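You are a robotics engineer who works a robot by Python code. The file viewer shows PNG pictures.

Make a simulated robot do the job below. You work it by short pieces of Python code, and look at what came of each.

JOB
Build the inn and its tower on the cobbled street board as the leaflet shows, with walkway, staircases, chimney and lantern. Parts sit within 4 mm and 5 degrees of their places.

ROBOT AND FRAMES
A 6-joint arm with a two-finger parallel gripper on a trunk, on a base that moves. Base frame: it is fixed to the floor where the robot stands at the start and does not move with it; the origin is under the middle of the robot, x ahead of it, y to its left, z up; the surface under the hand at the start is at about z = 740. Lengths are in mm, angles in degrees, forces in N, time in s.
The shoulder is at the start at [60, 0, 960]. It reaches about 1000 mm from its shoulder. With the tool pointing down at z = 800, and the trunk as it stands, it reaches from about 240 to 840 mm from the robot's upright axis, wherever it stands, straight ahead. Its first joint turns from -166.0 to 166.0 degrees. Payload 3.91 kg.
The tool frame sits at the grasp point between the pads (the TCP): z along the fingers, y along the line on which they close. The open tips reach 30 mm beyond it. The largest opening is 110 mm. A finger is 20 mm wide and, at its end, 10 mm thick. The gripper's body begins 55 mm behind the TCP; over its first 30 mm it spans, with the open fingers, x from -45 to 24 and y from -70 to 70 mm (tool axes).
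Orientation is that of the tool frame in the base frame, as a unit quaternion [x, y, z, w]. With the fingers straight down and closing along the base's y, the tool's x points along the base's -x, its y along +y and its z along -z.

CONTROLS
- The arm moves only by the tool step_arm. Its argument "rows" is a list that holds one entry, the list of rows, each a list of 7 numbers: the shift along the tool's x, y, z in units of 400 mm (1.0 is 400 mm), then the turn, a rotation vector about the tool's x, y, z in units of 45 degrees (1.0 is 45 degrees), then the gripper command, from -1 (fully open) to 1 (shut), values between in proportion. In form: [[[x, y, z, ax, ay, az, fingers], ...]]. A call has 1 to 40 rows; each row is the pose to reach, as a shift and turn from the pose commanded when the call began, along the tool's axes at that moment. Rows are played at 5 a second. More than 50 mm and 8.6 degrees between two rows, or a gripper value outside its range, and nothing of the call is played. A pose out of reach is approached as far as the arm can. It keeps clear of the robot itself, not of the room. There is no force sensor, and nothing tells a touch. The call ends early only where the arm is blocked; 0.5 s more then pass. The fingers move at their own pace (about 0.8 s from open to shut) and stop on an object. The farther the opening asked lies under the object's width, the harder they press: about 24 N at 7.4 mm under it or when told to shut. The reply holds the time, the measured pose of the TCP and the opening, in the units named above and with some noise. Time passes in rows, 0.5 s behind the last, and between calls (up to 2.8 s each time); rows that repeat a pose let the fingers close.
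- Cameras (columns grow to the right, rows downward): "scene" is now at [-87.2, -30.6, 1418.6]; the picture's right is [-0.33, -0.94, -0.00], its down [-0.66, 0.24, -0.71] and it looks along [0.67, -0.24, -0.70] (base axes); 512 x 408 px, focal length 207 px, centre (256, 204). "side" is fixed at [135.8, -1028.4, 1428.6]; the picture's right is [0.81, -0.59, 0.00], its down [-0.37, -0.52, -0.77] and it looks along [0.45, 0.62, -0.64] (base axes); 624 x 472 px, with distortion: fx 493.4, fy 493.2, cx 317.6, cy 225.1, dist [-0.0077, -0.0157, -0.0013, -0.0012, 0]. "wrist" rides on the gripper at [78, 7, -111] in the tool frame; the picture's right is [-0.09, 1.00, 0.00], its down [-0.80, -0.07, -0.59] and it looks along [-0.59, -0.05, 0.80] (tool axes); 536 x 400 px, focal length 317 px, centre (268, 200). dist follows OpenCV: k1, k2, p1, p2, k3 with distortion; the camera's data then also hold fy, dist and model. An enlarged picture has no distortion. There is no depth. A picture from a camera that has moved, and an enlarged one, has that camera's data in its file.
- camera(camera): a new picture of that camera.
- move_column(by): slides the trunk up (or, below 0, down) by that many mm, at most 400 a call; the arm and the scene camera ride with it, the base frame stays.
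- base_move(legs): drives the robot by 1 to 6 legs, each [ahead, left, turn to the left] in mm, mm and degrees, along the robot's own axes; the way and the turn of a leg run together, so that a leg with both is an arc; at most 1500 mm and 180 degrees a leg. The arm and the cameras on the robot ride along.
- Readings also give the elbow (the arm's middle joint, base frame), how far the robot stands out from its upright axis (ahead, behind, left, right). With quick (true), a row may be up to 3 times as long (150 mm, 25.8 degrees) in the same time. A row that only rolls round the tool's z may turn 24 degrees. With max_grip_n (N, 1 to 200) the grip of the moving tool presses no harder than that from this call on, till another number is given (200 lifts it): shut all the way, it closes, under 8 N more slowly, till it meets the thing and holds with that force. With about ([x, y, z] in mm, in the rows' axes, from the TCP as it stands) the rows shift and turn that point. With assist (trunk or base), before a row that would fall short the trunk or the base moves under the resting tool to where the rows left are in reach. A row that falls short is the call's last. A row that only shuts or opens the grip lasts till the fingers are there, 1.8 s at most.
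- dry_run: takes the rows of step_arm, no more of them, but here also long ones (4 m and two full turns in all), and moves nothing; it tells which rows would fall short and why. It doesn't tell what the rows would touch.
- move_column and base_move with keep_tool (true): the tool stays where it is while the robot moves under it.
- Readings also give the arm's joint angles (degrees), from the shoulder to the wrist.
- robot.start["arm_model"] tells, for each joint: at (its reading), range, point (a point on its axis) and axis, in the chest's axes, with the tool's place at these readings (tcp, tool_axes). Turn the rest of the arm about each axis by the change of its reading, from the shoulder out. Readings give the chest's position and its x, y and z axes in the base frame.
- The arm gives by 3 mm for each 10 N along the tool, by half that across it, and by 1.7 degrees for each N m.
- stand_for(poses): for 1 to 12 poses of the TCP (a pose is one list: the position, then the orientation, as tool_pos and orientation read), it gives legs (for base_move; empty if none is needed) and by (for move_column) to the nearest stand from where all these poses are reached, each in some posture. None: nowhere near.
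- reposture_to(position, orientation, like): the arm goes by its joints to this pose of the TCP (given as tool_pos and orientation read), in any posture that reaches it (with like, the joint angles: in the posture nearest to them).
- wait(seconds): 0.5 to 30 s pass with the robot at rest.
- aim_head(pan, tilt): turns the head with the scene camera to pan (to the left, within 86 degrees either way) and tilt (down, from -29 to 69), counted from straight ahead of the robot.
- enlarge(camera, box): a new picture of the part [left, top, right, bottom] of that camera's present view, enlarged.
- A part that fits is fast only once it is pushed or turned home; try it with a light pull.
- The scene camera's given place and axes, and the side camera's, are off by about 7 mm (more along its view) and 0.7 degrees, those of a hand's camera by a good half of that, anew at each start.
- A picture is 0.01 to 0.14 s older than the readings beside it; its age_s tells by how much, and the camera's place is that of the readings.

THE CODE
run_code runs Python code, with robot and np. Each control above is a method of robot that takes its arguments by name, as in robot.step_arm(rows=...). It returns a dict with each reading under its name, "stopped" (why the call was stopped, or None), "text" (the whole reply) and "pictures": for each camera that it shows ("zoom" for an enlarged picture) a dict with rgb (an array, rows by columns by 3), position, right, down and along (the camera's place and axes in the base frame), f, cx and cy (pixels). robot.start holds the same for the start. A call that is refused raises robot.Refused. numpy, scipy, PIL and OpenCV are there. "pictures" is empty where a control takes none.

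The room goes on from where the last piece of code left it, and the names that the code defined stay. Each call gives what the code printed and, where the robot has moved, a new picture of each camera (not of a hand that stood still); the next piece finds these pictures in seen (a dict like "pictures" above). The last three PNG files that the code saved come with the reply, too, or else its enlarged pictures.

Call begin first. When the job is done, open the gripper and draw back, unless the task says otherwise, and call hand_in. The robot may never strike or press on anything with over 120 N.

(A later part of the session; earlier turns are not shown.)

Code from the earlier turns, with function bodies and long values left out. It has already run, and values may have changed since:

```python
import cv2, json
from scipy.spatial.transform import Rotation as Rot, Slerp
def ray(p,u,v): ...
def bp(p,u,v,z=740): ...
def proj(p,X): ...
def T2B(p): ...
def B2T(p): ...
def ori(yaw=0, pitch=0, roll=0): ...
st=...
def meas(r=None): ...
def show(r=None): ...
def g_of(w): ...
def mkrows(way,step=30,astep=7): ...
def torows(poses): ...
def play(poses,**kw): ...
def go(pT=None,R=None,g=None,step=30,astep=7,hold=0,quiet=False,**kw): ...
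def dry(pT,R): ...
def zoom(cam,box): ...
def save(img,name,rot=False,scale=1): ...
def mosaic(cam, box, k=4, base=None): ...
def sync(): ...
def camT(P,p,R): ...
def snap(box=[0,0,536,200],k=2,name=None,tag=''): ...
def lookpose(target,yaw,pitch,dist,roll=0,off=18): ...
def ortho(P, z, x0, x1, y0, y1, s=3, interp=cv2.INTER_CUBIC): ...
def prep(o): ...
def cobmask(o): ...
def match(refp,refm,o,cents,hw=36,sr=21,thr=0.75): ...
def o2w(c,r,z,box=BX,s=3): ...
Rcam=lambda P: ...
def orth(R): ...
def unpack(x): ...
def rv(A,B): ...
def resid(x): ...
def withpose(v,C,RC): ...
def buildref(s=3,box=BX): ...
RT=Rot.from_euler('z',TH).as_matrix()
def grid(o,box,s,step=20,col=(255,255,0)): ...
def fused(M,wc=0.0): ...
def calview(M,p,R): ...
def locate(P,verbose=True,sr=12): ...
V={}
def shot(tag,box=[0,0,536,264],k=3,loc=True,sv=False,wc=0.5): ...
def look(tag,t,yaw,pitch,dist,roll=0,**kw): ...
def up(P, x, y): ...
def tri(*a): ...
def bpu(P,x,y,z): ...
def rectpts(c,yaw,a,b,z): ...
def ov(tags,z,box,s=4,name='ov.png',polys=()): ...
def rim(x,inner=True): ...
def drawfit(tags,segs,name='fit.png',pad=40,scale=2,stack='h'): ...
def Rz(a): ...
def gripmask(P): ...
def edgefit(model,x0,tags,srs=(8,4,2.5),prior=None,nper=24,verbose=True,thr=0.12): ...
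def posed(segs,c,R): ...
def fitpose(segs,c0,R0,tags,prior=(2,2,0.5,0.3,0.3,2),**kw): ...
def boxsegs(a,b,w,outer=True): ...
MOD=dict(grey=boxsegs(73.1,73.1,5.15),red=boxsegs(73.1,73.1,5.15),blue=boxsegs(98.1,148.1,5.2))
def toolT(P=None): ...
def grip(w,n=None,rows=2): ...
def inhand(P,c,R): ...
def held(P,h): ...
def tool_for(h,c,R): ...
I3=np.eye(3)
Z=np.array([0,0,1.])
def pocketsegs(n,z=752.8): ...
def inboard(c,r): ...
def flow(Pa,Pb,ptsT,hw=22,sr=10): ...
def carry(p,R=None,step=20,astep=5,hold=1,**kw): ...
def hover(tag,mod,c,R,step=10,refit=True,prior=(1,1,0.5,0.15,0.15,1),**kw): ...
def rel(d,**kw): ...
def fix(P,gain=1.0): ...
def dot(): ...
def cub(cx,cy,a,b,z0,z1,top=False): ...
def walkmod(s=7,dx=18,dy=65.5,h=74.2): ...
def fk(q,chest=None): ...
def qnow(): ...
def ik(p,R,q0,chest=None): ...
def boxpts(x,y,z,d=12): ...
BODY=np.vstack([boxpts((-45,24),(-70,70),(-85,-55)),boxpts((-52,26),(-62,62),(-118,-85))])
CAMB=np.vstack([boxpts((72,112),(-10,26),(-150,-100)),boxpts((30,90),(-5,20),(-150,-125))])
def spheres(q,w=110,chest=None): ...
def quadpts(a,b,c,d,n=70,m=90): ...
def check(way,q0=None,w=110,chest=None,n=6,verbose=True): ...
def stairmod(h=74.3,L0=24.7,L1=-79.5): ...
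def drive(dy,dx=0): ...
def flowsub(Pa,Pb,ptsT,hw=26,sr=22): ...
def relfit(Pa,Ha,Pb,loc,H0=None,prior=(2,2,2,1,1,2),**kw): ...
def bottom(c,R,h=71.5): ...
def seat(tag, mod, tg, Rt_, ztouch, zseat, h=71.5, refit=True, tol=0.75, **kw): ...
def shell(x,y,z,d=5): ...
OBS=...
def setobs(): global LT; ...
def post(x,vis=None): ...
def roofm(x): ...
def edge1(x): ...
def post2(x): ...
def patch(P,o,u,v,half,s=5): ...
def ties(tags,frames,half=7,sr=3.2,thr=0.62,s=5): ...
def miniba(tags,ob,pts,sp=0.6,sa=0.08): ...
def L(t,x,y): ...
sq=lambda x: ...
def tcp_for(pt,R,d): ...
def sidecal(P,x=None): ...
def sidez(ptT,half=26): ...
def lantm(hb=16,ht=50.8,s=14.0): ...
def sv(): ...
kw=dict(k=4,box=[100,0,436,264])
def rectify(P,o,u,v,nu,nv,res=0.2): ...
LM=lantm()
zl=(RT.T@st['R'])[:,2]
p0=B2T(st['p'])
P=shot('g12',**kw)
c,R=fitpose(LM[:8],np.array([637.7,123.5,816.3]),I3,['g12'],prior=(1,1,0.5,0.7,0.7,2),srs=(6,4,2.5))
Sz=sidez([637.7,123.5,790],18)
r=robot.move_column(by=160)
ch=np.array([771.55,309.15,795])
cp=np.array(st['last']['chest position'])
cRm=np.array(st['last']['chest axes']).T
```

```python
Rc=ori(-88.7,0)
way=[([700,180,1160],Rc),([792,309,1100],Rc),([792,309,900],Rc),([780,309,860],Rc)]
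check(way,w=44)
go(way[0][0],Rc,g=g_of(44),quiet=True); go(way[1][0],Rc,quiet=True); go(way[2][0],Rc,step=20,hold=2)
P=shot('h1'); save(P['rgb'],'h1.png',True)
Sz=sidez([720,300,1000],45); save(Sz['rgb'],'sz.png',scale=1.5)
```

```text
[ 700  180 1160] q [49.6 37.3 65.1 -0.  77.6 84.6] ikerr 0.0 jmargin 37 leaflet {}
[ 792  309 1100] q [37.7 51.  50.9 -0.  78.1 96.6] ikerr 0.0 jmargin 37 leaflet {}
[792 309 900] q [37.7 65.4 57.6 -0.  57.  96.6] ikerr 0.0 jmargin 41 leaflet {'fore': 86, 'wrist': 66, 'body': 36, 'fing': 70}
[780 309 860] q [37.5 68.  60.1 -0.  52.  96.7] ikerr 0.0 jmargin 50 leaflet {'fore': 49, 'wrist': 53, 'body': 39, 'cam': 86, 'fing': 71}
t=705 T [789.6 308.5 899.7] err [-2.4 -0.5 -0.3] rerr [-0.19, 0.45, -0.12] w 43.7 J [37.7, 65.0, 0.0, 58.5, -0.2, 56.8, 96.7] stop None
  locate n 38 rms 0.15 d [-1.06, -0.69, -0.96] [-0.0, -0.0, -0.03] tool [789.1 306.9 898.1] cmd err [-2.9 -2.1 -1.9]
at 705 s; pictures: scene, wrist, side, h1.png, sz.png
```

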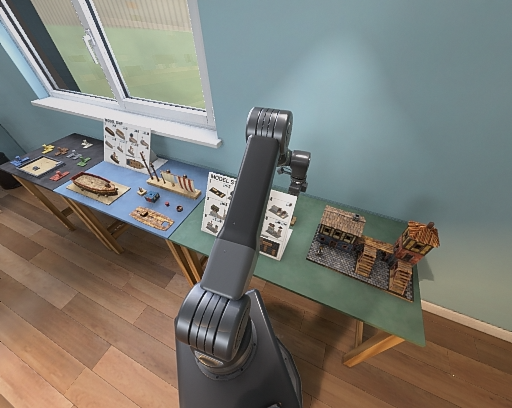

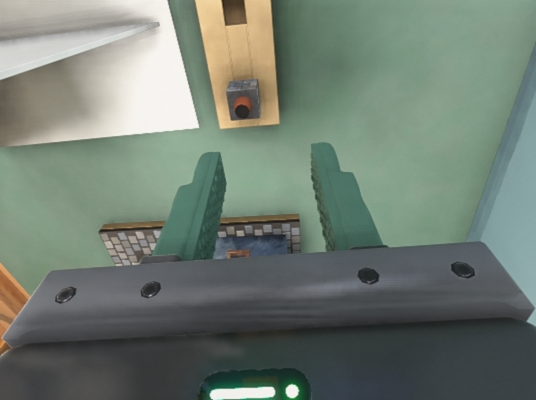

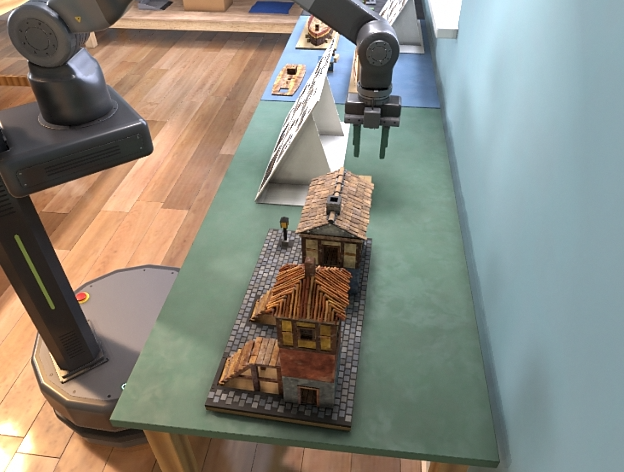

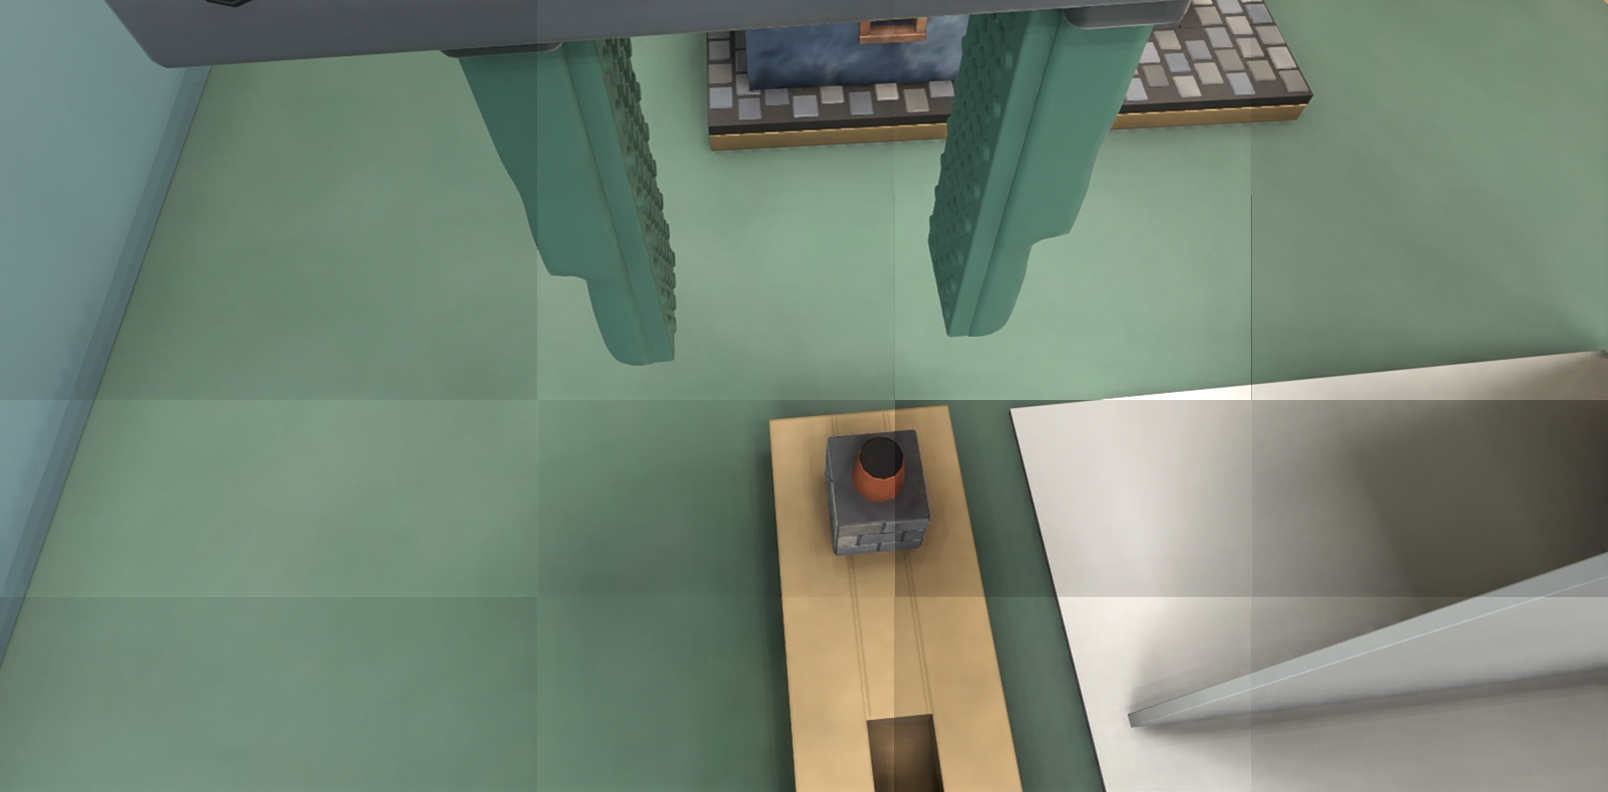

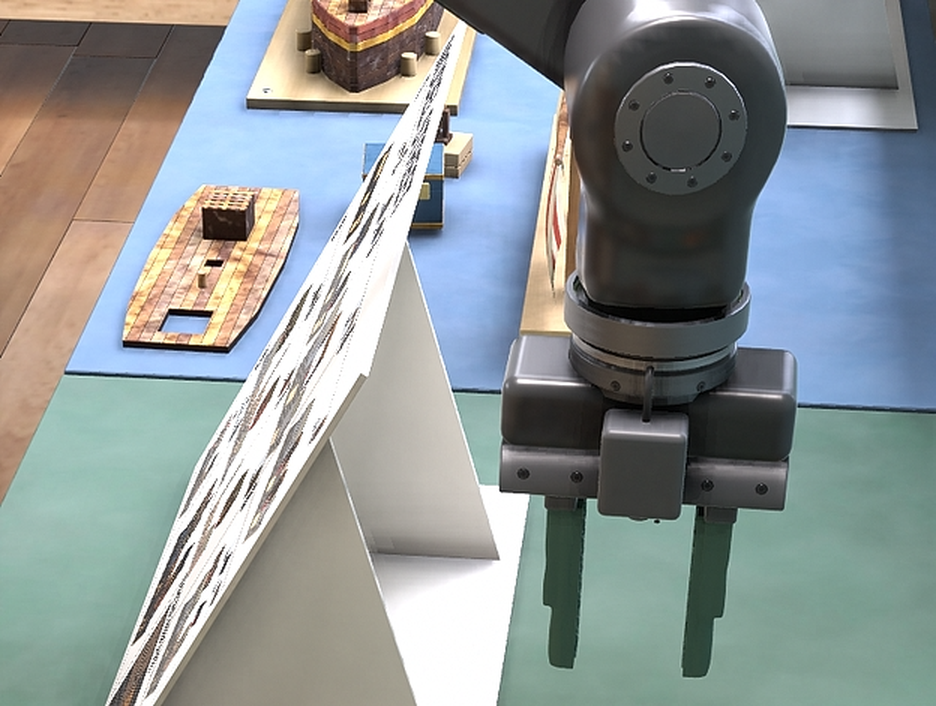

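```python
qa=rectpts([0,0],0,22.3,22.3,0)
MOD['chim']=np.array([(qa[i],qa[(i+1)%4]) for i in range(4)])
cC,RC=fitpose(MOD['chim'],np.array([771.55,309.15,782.45]),Rz(1.27),['h1'],prior=(3,3,0.3,0.1,0.1,2),srs=(10,5,2.5))
fix(P,0.6)
check([([780,309,860],Rc),([772,309,832],Rc)],w=44)
go([780,309,860],Rc,step=15,quiet=True); go([771.6,309.2,832],Rc,step=10,hold=2)
P=shot('h2',**kw); c,R=fitpose(MOD['chim'],cC,RC,['h2'],prior=(3,3,0.3,0.1,0.1,2),srs=(10,5,2.5)); inhand(P,c,R)
drawfit(['h1','h2'],posed(MOD['chim'],c,R),'fit.png',pad=120,scale=1.5)
Sz=sidez([700,300,1030],40)
pts=np.array([[682,274,1008],[683,309,1008]]); 
im=Sz['rgb'].copy()
for u,v in proj(Sz,pts@RT.T): cv2.circle(im,(int(u),int(v)),3,(255,0,0),-1)
save(im,'sz.png',scale=1.5)
```

```text
fit [-0.44, -1.08, -0.12, 0.03, 0.0, -0.54] n 92 med 0.78
  part at [771.11, 308.07, 782.33] yaw,pitch,roll [0.73, 0.0, 0.03]
[780 309 860] q [37.4 67.6 60.6  0.  51.7 96.8] ikerr 0.0 jmargin 50 leaflet {'fore': 49, 'wrist': 53, 'body': 38, 'cam': 86, 'fing': 71}
[772 309 832] q [37.3 69.7 61.7  0.  48.4 96.9] ikerr 0.0 jmargin 48 leaflet {'fore': 25, 'wrist': 38, 'body': 43, 'cam': 81, 'fing': 58}
t=707 T [772.1 309.5 831.4] err [ 0.5  0.3 -0.6] rerr [0.06, -0.15, -0.12] w 43.7 J [37.3, 69.6, 0.0, 61.9, 0.0, 48.4, 97.0] stop None
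  locate: too few 0
  fit [0.11, 0.01, -0.59, 0.03, 0.0, 0.14] n 88 med 0.39
  part at [771.22, 308.08, 781.74] yaw,pitch,roll [0.88, 0.01, 0.06]
  in hand [-1.18, -0.52, 49.79] rot [90.31, -0.02, 179.99]
at 707 s; pictures: scene, wrist, side, fit.png, sz.png
```

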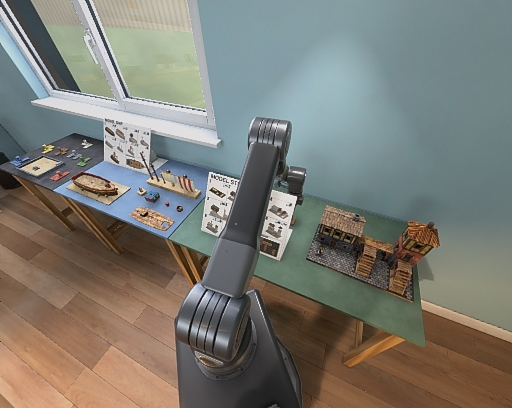

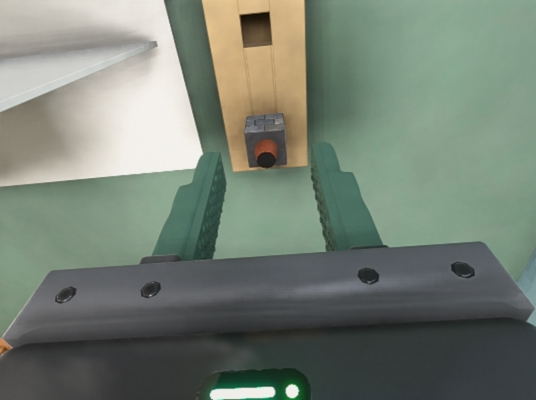

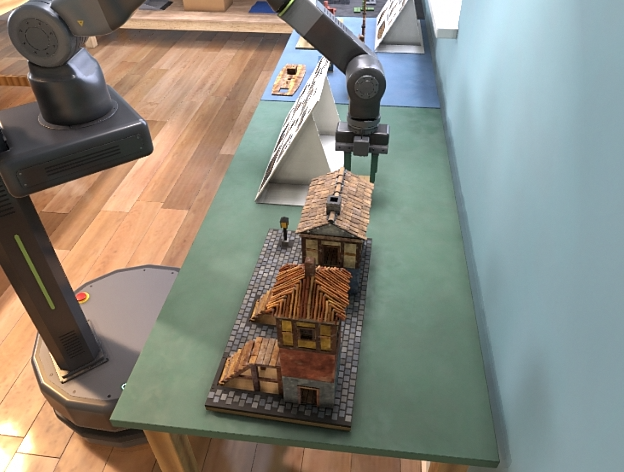

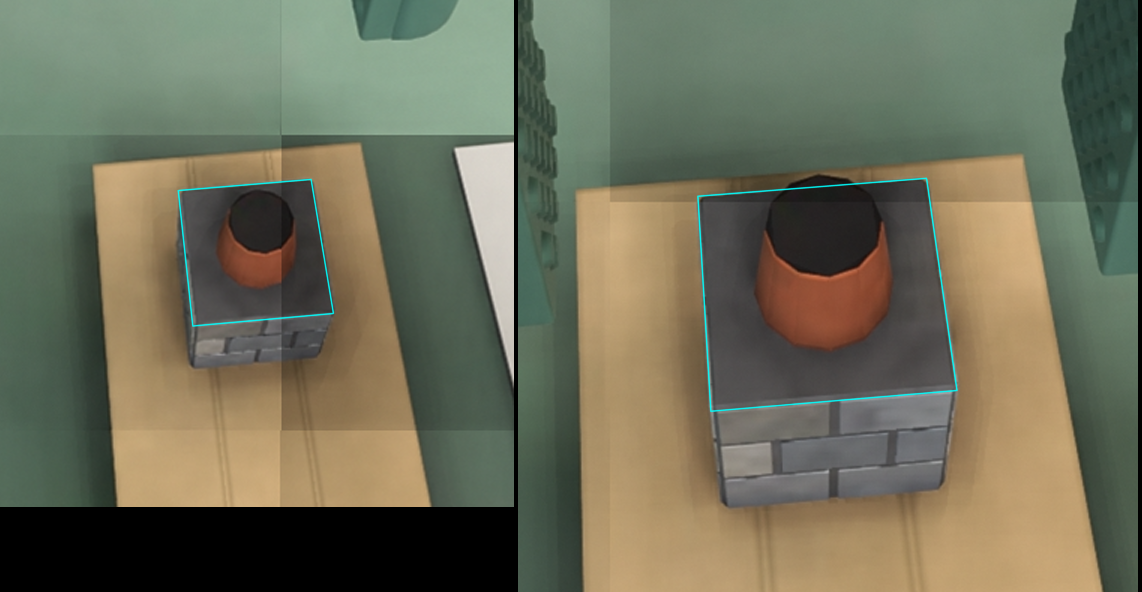

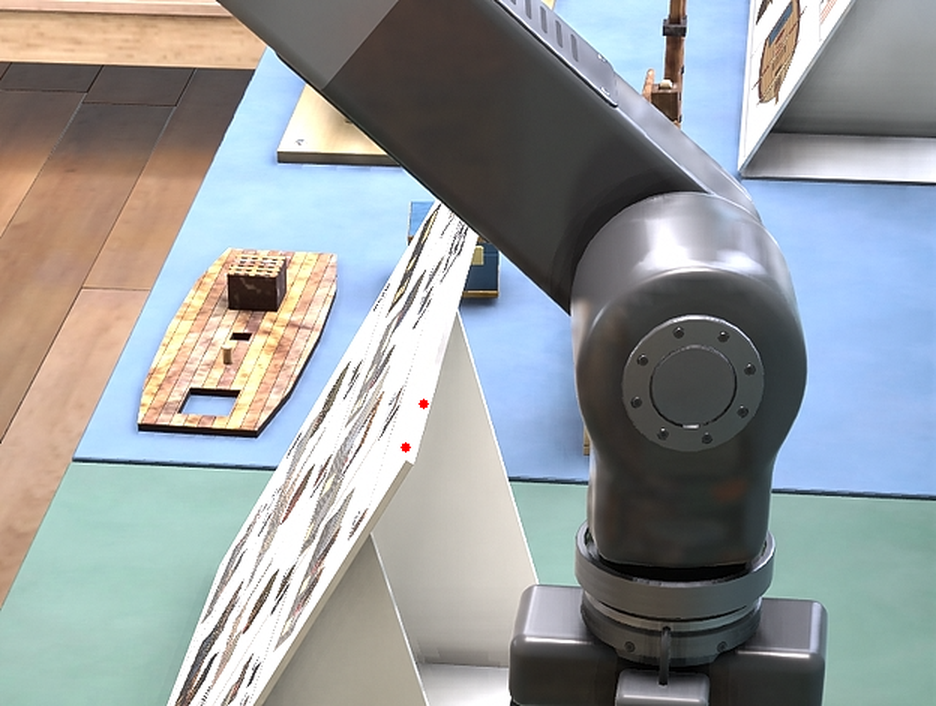

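```python
Rc=ori(-89.1,0)
pt,Rt=toolT(P); fix(P,0.6)
go([c[0],c[1],c[2]+14.5],Rc,step=8,hold=2)
P=shot('h3',loc=False,**kw); c,R=fitpose(MOD['chim'],c,R,['h3'],prior=(3,3,0.5,0.1,0.1,2),srs=(10,5,2.5)); h_=inhand(P,c,R)
if abs(h_[0][1])>0.5 or abs(h_[0][0])>1.5:
    go(B2T(st['p'])+toolT(P)[1]@[h_[0][0],h_[0][1],0],step=2,hold=2)
grip(30,rows=2); grip(0,200,rows=3)
P=shot('h4',loc=False,**kw); c,R=fitpose(MOD['chim'],c,R,['h4'],prior=(2,2,0.5,0.1,0.1,2),srs=(8,4,2.5)); H=inhand(P,c,R)
drawfit(['h3','h4'],posed(MOD['chim'],c,R),'fit.png',pad=170,scale=1.3)
Sz=sidez([700,300,1030],40); save(Sz['rgb'],'sz.png')
```

```text
t=709 T [770.9 310.4 796.5] err [-0.4  2.4  0.3] rerr [-0.04, -0.11, 0.28] w 43.7 J [37.4, 73.4, 0.0, 60.6, 0.0, 45.9, 96.9] stop None
  fit [-0.06, 1.2, -0.14, -0.02, -0.0, 0.15] n 82 med 0.37
  part at [771.17, 309.28, 781.59] yaw,pitch,roll [1.02, 0.01, 0.04]
  in hand [-0.57, -0.3, 14.6] rot [90.14, -0.02, 179.99]
t=710 T [771.1 310.1 796.4] err [-0.1  2.   0.2] rerr [-0.0, -0.0, 0.28] w 29.4 J [37.4, 73.4, 0.0, 60.5, 0.1, 46.1, 96.9] stop None
t=711 T [770.9 310.5 796.3] err [-0.3  2.4  0.1] rerr [-0.02, 0.26, 0.28] w 20.8 J [37.4, 73.4, 0.0, 60.4, 0.1, 46.2, 96.9] stop None
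  fit [-0.0, 0.05, 0.33, -0.02, -0.0, 0.11] n 29 med 0.23
  part at [771.16, 309.33, 781.93] yaw,pitch,roll [1.14, 0.01, 0.02]
  in hand [-0.57, -0.29, 14.12] rot [90.03, 0.21, 179.96]
at 711 s; pictures: scene, wrist, side, fit.png, sz.png
```

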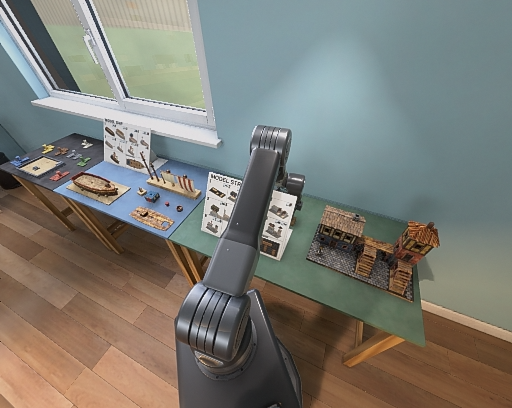

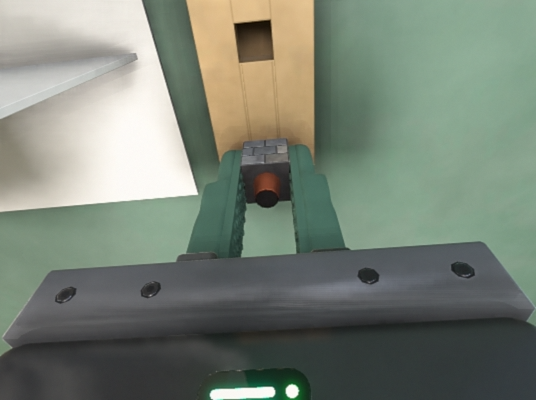

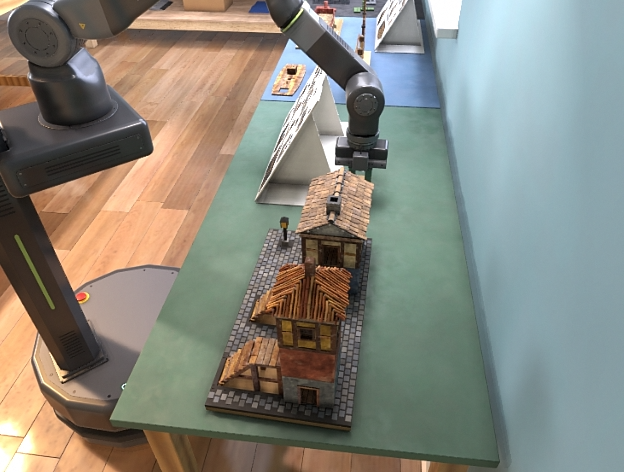

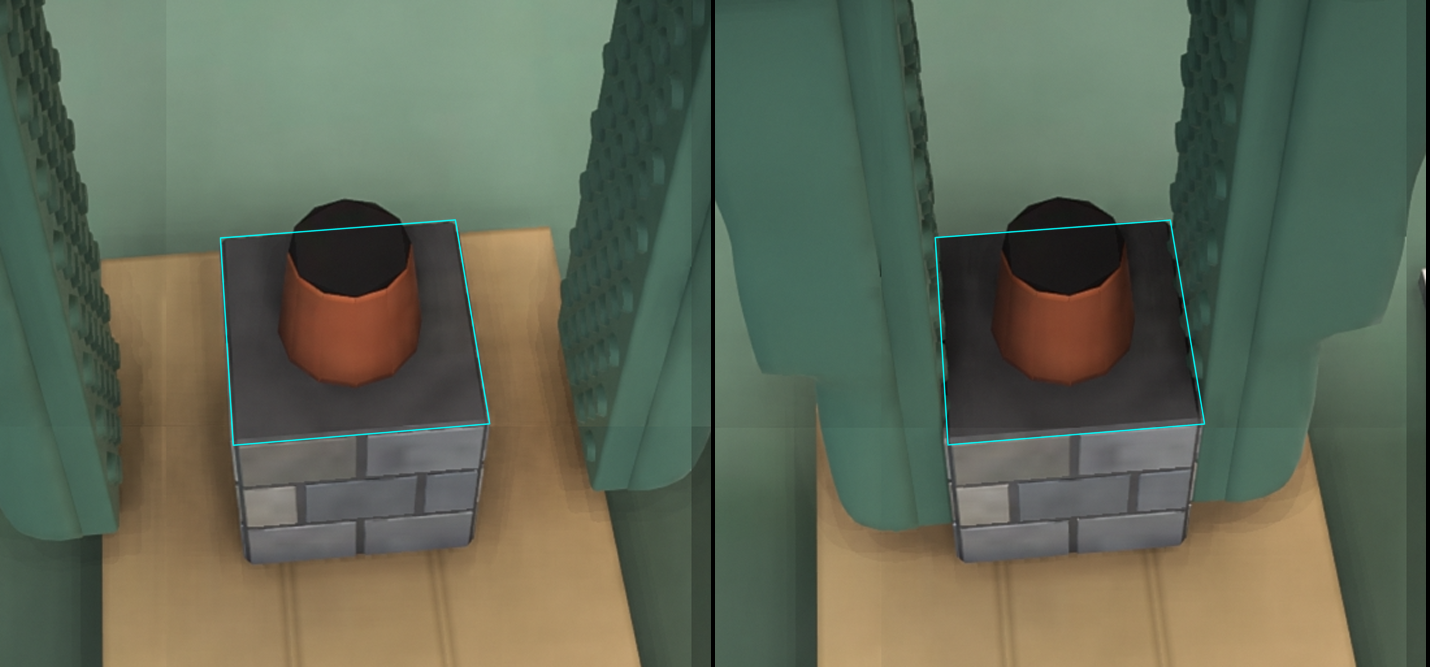

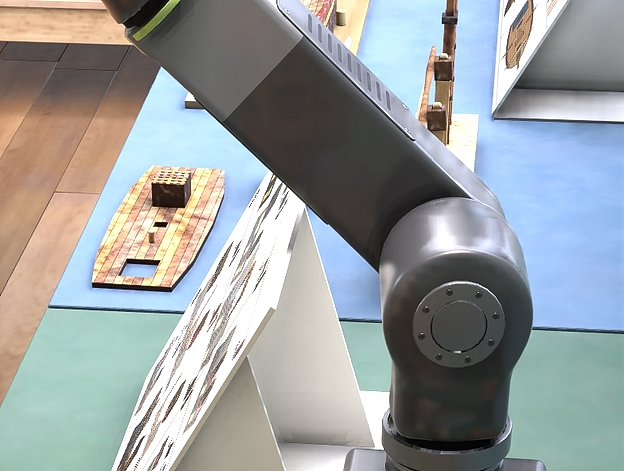

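```python
p0=B2T(st['p'])
carry(p0+[0,0,6],step=2,hold=1); P=shot('h5',loc=False,**kw)
carry(p0+[0,0,30],step=4,hold=2); P=shot('h6',loc=False,**kw)
save(np.hstack([V['h5']['rgb'][::-1,::-1][200:,300:1050],V['h6']['rgb'][::-1,::-1][200:,300:1050]]),'h56.png')
c,R=fitpose(MOD['chim'],*held(P,H),['h6'],prior=(2,2,0.5,0.1,0.1,2),srs=(8,4,2.5)); inhand(P,c,R)
# holder check: its end corners, back-projected at its top
print(np.round(B2T(meas()[0]),1))
```

```text
t=712 T [771.9 309.  803. ] err [0.6 1.  0.8] rerr [0.09, 0.21, 0.28] w 20.8 J [37.5, 72.8, 0.0, 60.6, 0.1, 46.7, 96.8] stop None
t=713 T [770.5 308.5 825.9] err [-0.8  0.4 -0.3] rerr [-0.02, 0.26, 0.28] w 20.8 J [37.4, 70.3, 0.0, 61.5, 0.1, 48.3, 96.8] stop None
  fit [0.01, -0.68, 0.02, 0.0, -0.0, -0.04] n 20 med 0.12
  part at [770.81, 306.9, 811.65] yaw,pitch,roll [1.06, -0.01, 0.04]
  in hand [-1.25, -0.29, 14.1] rot [90.07, 0.21, 179.96]
[770.5 308.5 825.9]
at 713 s; pictures: scene, wrist, side, h56.png
```

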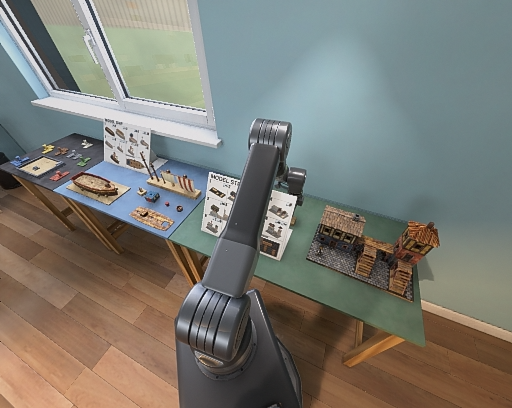

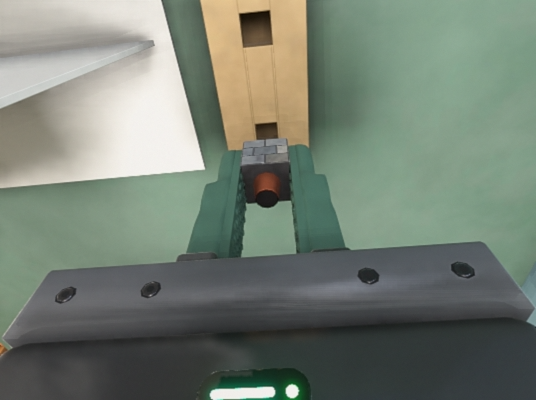

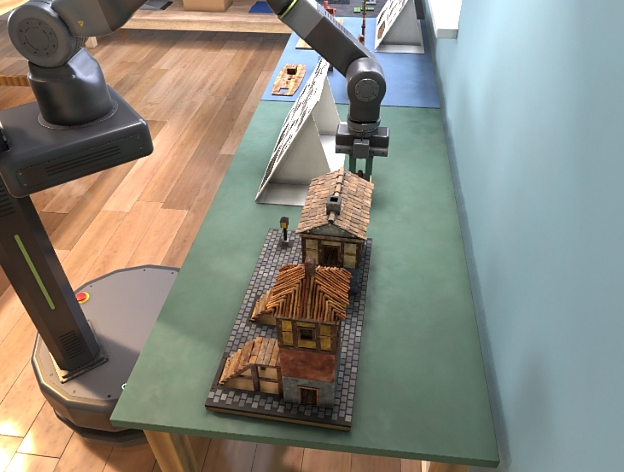

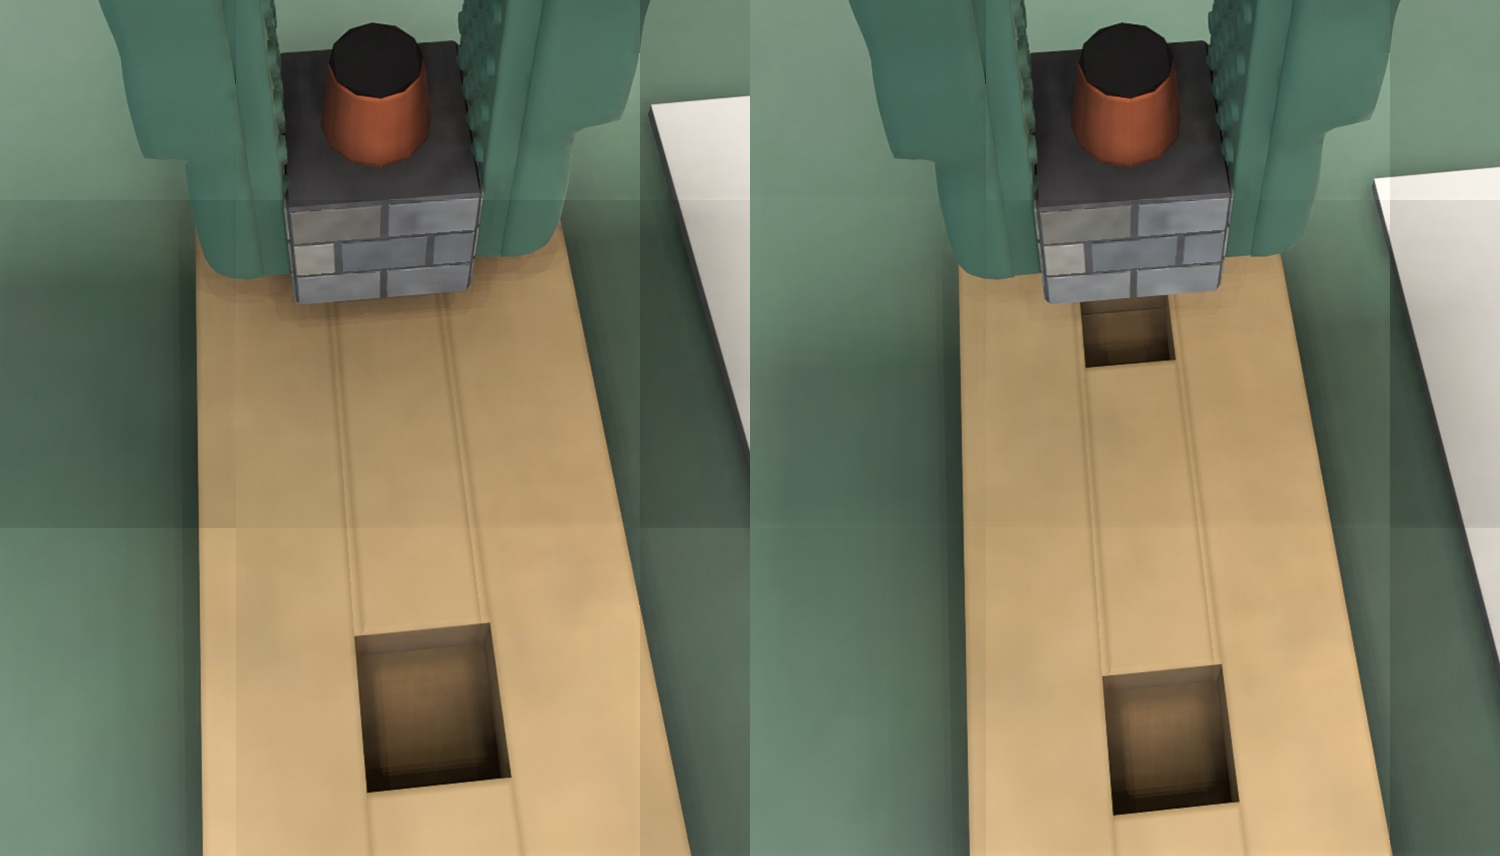

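```python
H=(np.array([-0.57,-0.29,14.3]),Rot.from_euler('ZYX',[90.1,0,180],degrees=True).as_matrix())
stub=np.array([747.34,33.91,0])
p3,R3=tool_for(H,stub+Z*1005,Rz(0)); p4,R4=tool_for(H,stub+Z*963,Rz(0))
print('angle to ori(-90,0)',np.linalg.norm(Rot.from_matrix(R3@ori(-90,0).T).as_rotvec(degrees=True)))
way=[([792,309,880],Rc),([795,309,1060],Rc),([790,150,1060],Rc),([750,40,1045],R3),(p3,R3)]
check(way+[(p4,R4)],w=44)
for p_,R_ in way: carry(p_,R_,step=20,hold=0,quiet=True)
carry(p3,R3,hold=2)
P=shot('h7',**kw); c,R=held(P,H); print(c)
drawfit(['h7'],list(posed(MOD['chim'],c,R))+list(posed(MOD['stub'],stub+Z*943.1,Rz(-0.1))),'fit.png',pad=120,scale=1.3)
Sz=sidez([747,34,975],18); Sz['rot']=False; save(Sz['rgb'],'sz.png',scale=1.6)
```

```text
angle to ori(-90,0) 0.09999999999998883
[792 309 880] q [37.6 66.9 58.   0.  55.1 97. ] ikerr 0.0 jmargin 48 leaflet {'fore': 29, 'wrist': 43, 'body': 44, 'cam': 84, 'fing': 61}
[ 795  309 1060] q [37.6 53.2 53.2  0.  73.5 97. ] ikerr 0.0 jmargin 41 leaflet {'wrist': 69, 'body': 37, 'fing': 71}
[ 790  150 1060] q [51.7 54.3 51.   0.  74.6 82.9] ikerr 0.0 jmargin 40 leaflet {'fing': 74}
[ 750   40 1045] q [61.9 54.4 53.5  0.  72.1 73.5] ikerr 0.0 jmargin 41 leaflet {'fing': 67}
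[ 747.6   34.5 1019.3] q [62.4 56.1 54.7  0.  69.2 73. ] ikerr 0.0 jmargin 43 leaflet {'fing': 42}
[747.6  34.5 977.3] q [62.4 59.1 56.1  0.  64.7 73. ] ikerr 0.0 jmargin 47 leaflet {'body': 84, 'fing': 7}
t=722 T [ 747.5   33.7 1020.6] err [-0.2 -0.8  1.3] rerr [-0.06, 0.15, 0.1] w 20.8 J [62.3, 56.0, 0.0, 54.4, -0.2, 69.5, 73.1] stop None
  locate n 174 rms 0.12 d [0.59, 0.26, 0.54] [-0.02, -0.03, -0.01] tool [ 748.6   33.6 1020.7] cmd err [ 0.9 -0.9  1.4]
[ 748.2   33.  1006.4]
at 722 s; pictures: scene, wrist, side, fit.png, sz.png
```

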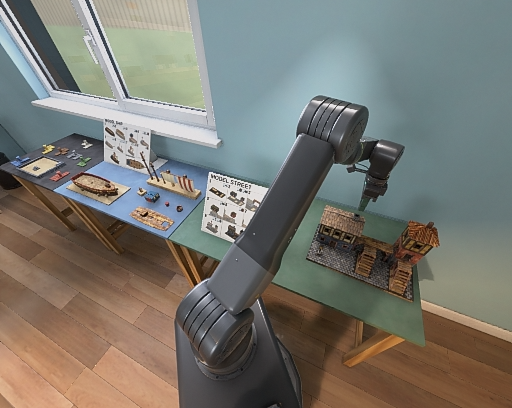

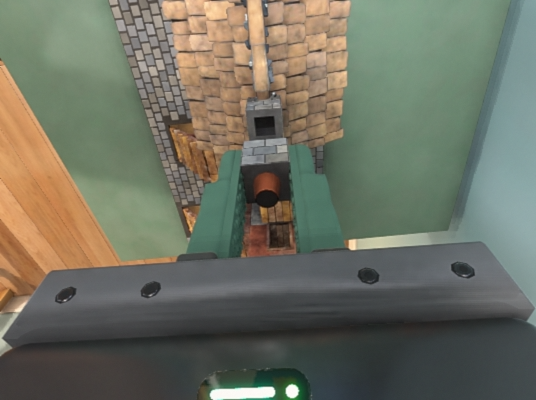

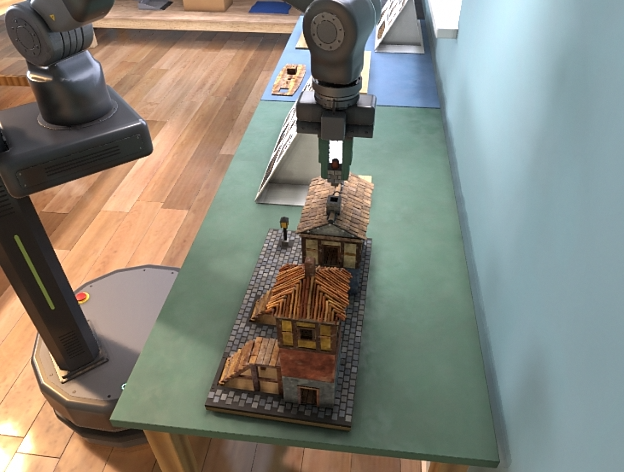

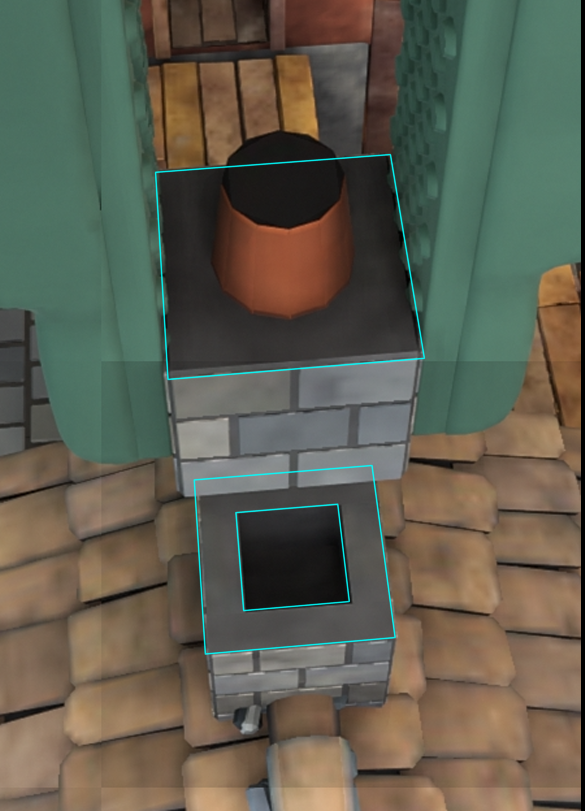

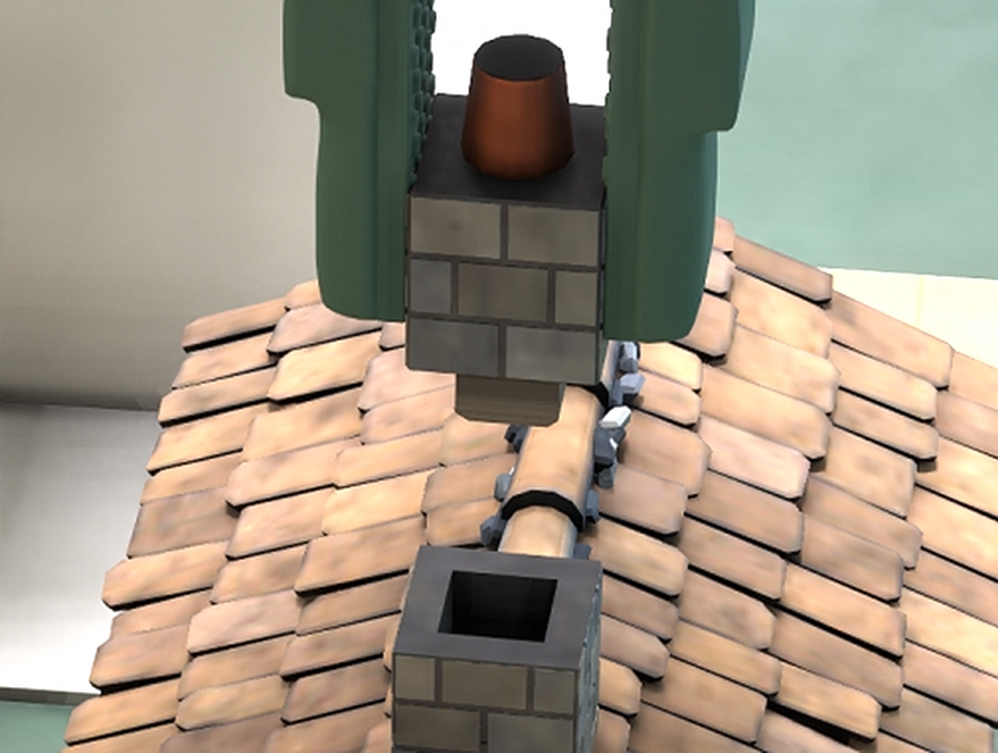

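```python
fix(P,0.6)
cS,RS=fitpose(MOD['stub'][[0,2,3,4,5,6,7]],stub+Z*943.1,Rz(-0.1),['h7','e9','e11'],prior=(2,2,2,0.1,0.1,1),srs=(4,2.5))
stub=np.array([cS[0],cS[1],0])
P,c,R=hover('h8',None,stub+Z*982,RS,step=5,refit=False,**kw)
Sz=sidez([747,34,962],16); Sz['rot']=False
def chimside(hb=22.5,hp=9.5,sp=11.7):
    a=rectpts([0,0],0,22.3,22.3,0); b=rectpts([0,0],0,22.3,22.3,-hb); p1=rectpts([0,0],0,sp,sp,-hb-3); p2=rectpts([0,0],0,sp,sp,-hb-hp+1.5)
    return np.array([(a[2],a[3]),(b[2],b[3]),(a[2],b[2]),(a[3],b[3]),(p1[2],p2[2]),(p1[3],p2[3]),(a[0],a[1])])
xh=edgefit(lambda x:posed(MOD['stub'],cS+[x[0],0,x[1]],RS),[0,0],[Sz],srs=(10,5,2.5),prior=(4,4))
drawfit([Sz],list(posed(chimside(),c+[xh[0],0,xh[1]],R))+list(posed(MOD['stub'],cS+[xh[0],0,xh[1]],RS)),'sz.png',pad=30,scale=3)
a=rectpts([0,0],0,22.3,22.3,0); b=rectpts([0,0],0,22.3,22.3,-22.5)
CW=np.array(list(MOD['chim'])+[(b[0],b[1]),(a[0],b[0]),(a[1],b[1])])
drawfit(['h8'],list(posed(CW,c,R))+list(posed(MOD['stub'],cS,RS)),'fit.png',pad=80,scale=2)
```

```text
fit [-0.06, 0.01, -0.02, -0.04, -0.02, 0.13] n 476 med 0.73
  part at [747.28, 33.92, 943.08] yaw,pitch,roll [0.03, -0.02, -0.04]
  locate n 164 rms 0.16 d [0.09, 0.34, 0.37] [0.05, -0.01, 0.08] tool [748.2  35.4 995.8] cmd err [ 0.6  0.9 -0.5]
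  -> h8 off target [0.58, 0.86, -0.55] rot [-0.04, 0.16, 0.06] meas err [ 0.7  1.1 -1.5] w 20.8
  fit [-0.17, -0.09] n 154 med 0.44
at 723 s; pictures: scene, wrist, side, sz.png, fit.png
```

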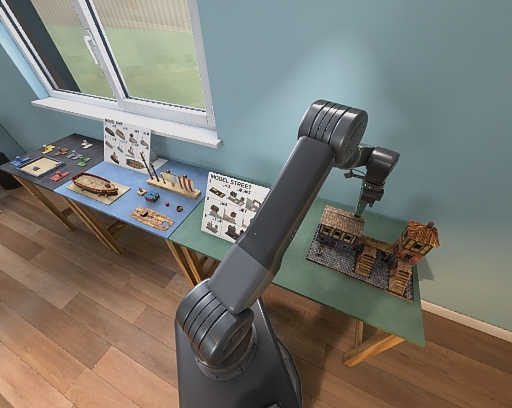

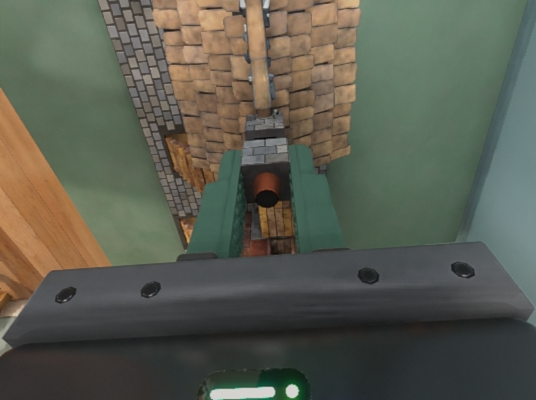

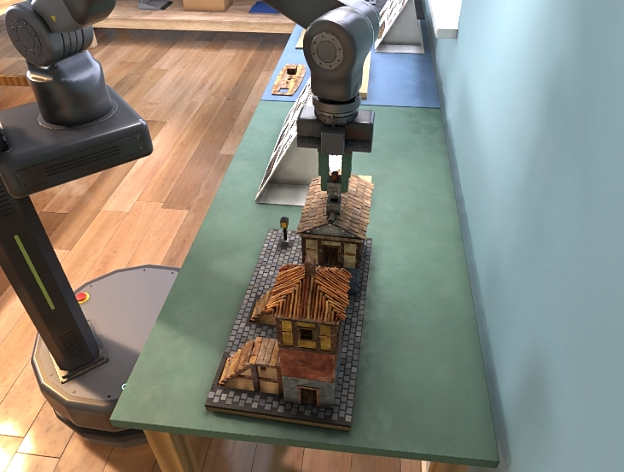

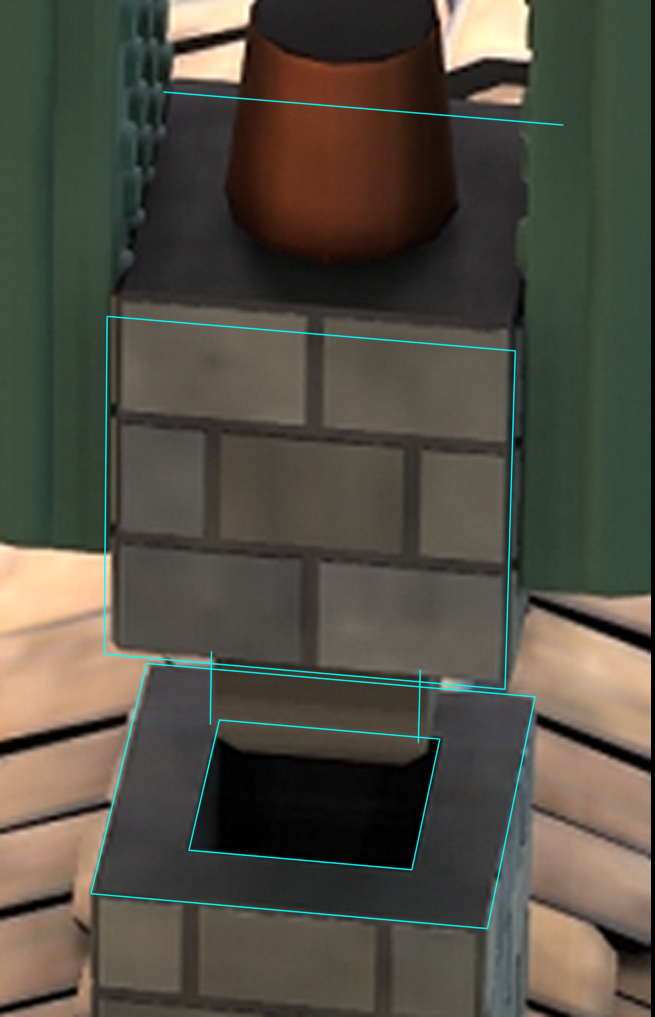

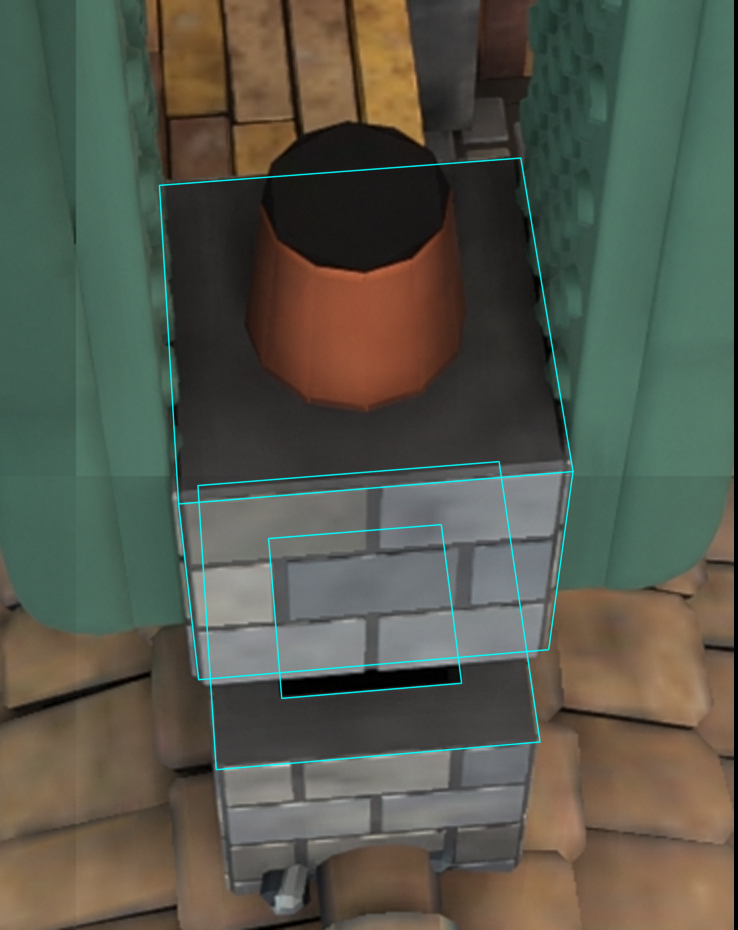

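```python
H=inhand(P,c+[0.15,0.43,1.08],R); fix(P,0.7)
for k in range(4):
    P,c,R=hover('h9',None,stub+Z*(979.2-0.2*k),RS,step=2,refit=False,**kw); e=(bottom(c,R,33)-stub)[:2]; fix(P,0.5); print('   bottom off',np.round(e,2).tolist())
    if np.abs(e).max()<0.45: break
P,c,R=hover('h10',None,stub+Z*973,RS,step=1.5,refit=False,**kw); print('   z',c[2],'bottom off',np.round((bottom(c,R,33)-stub)[:2],2).tolist())
Sz=sidez([747,34,955],16); Sz['rot']=False; save(Sz['rgb'],'sz.png',scale=1.5)
drawfit(['h10'],list(posed(MOD['stub'],cS,RS)),'fit.png',pad=160,scale=1.5)
```

```text
in hand [-0.14, -0.14, 13.22] rot [90.1, 0.0, 180.0]
  locate n 168 rms 0.18 d [0.6, -0.36, -0.1] [0.01, -0.05, 0.0] tool [747.4  33.3 992.9] cmd err [-0.  -0.8  0.5]
  -> h9 off target [0.04, -0.73, 0.47] rot [0.21, -0.22, 0.05] meas err [-1.2 -0.7  1.8] w 20.8
   bottom off [0.18, -0.63]
  locate n 166 rms 0.17 d [0.26, -0.87, -0.32] [0.03, -0.04, -0.03] tool [747.1  33.3 992. ] cmd err [-0.3 -0.8 -0.2]
  -> h9 off target [-0.23, -0.71, -0.23] rot [0.23, -0.21, 0.06] meas err [-0.5  1.2 -0. ] w 20.8
   bottom off [-0.1, -0.6]
  locate n 160 rms 0.17 d [0.11, -0.78, -0.18] [-0.01, -0.01, 0.02] tool [747.4  34.2 992.5] cmd err [0.  0.2 0.4]
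  -> h9 off target [-0.02, 0.19, 0.44] rot [0.03, 0.18, 0.06] meas err [-1.   1.9  1.6] w 20.8
   bottom off [-0.11, 0.18]
  locate n 158 rms 0.17 d [0.15, 0.22, 0.36] [0.01, -0.0, -0.01] tool [747.6  34.2 986.8] cmd err [0.2 0.1 0.6]
  -> h10 off target [0.15, 0.13, 0.61] rot [0.02, 0.22, 0.06] meas err [-0.2  0.3  1.3] w 20.8
   z 973.607117969445 bottom off [0.03, 0.13]
at 727 s; pictures: scene, wrist, side, sz.png, fit.png
```

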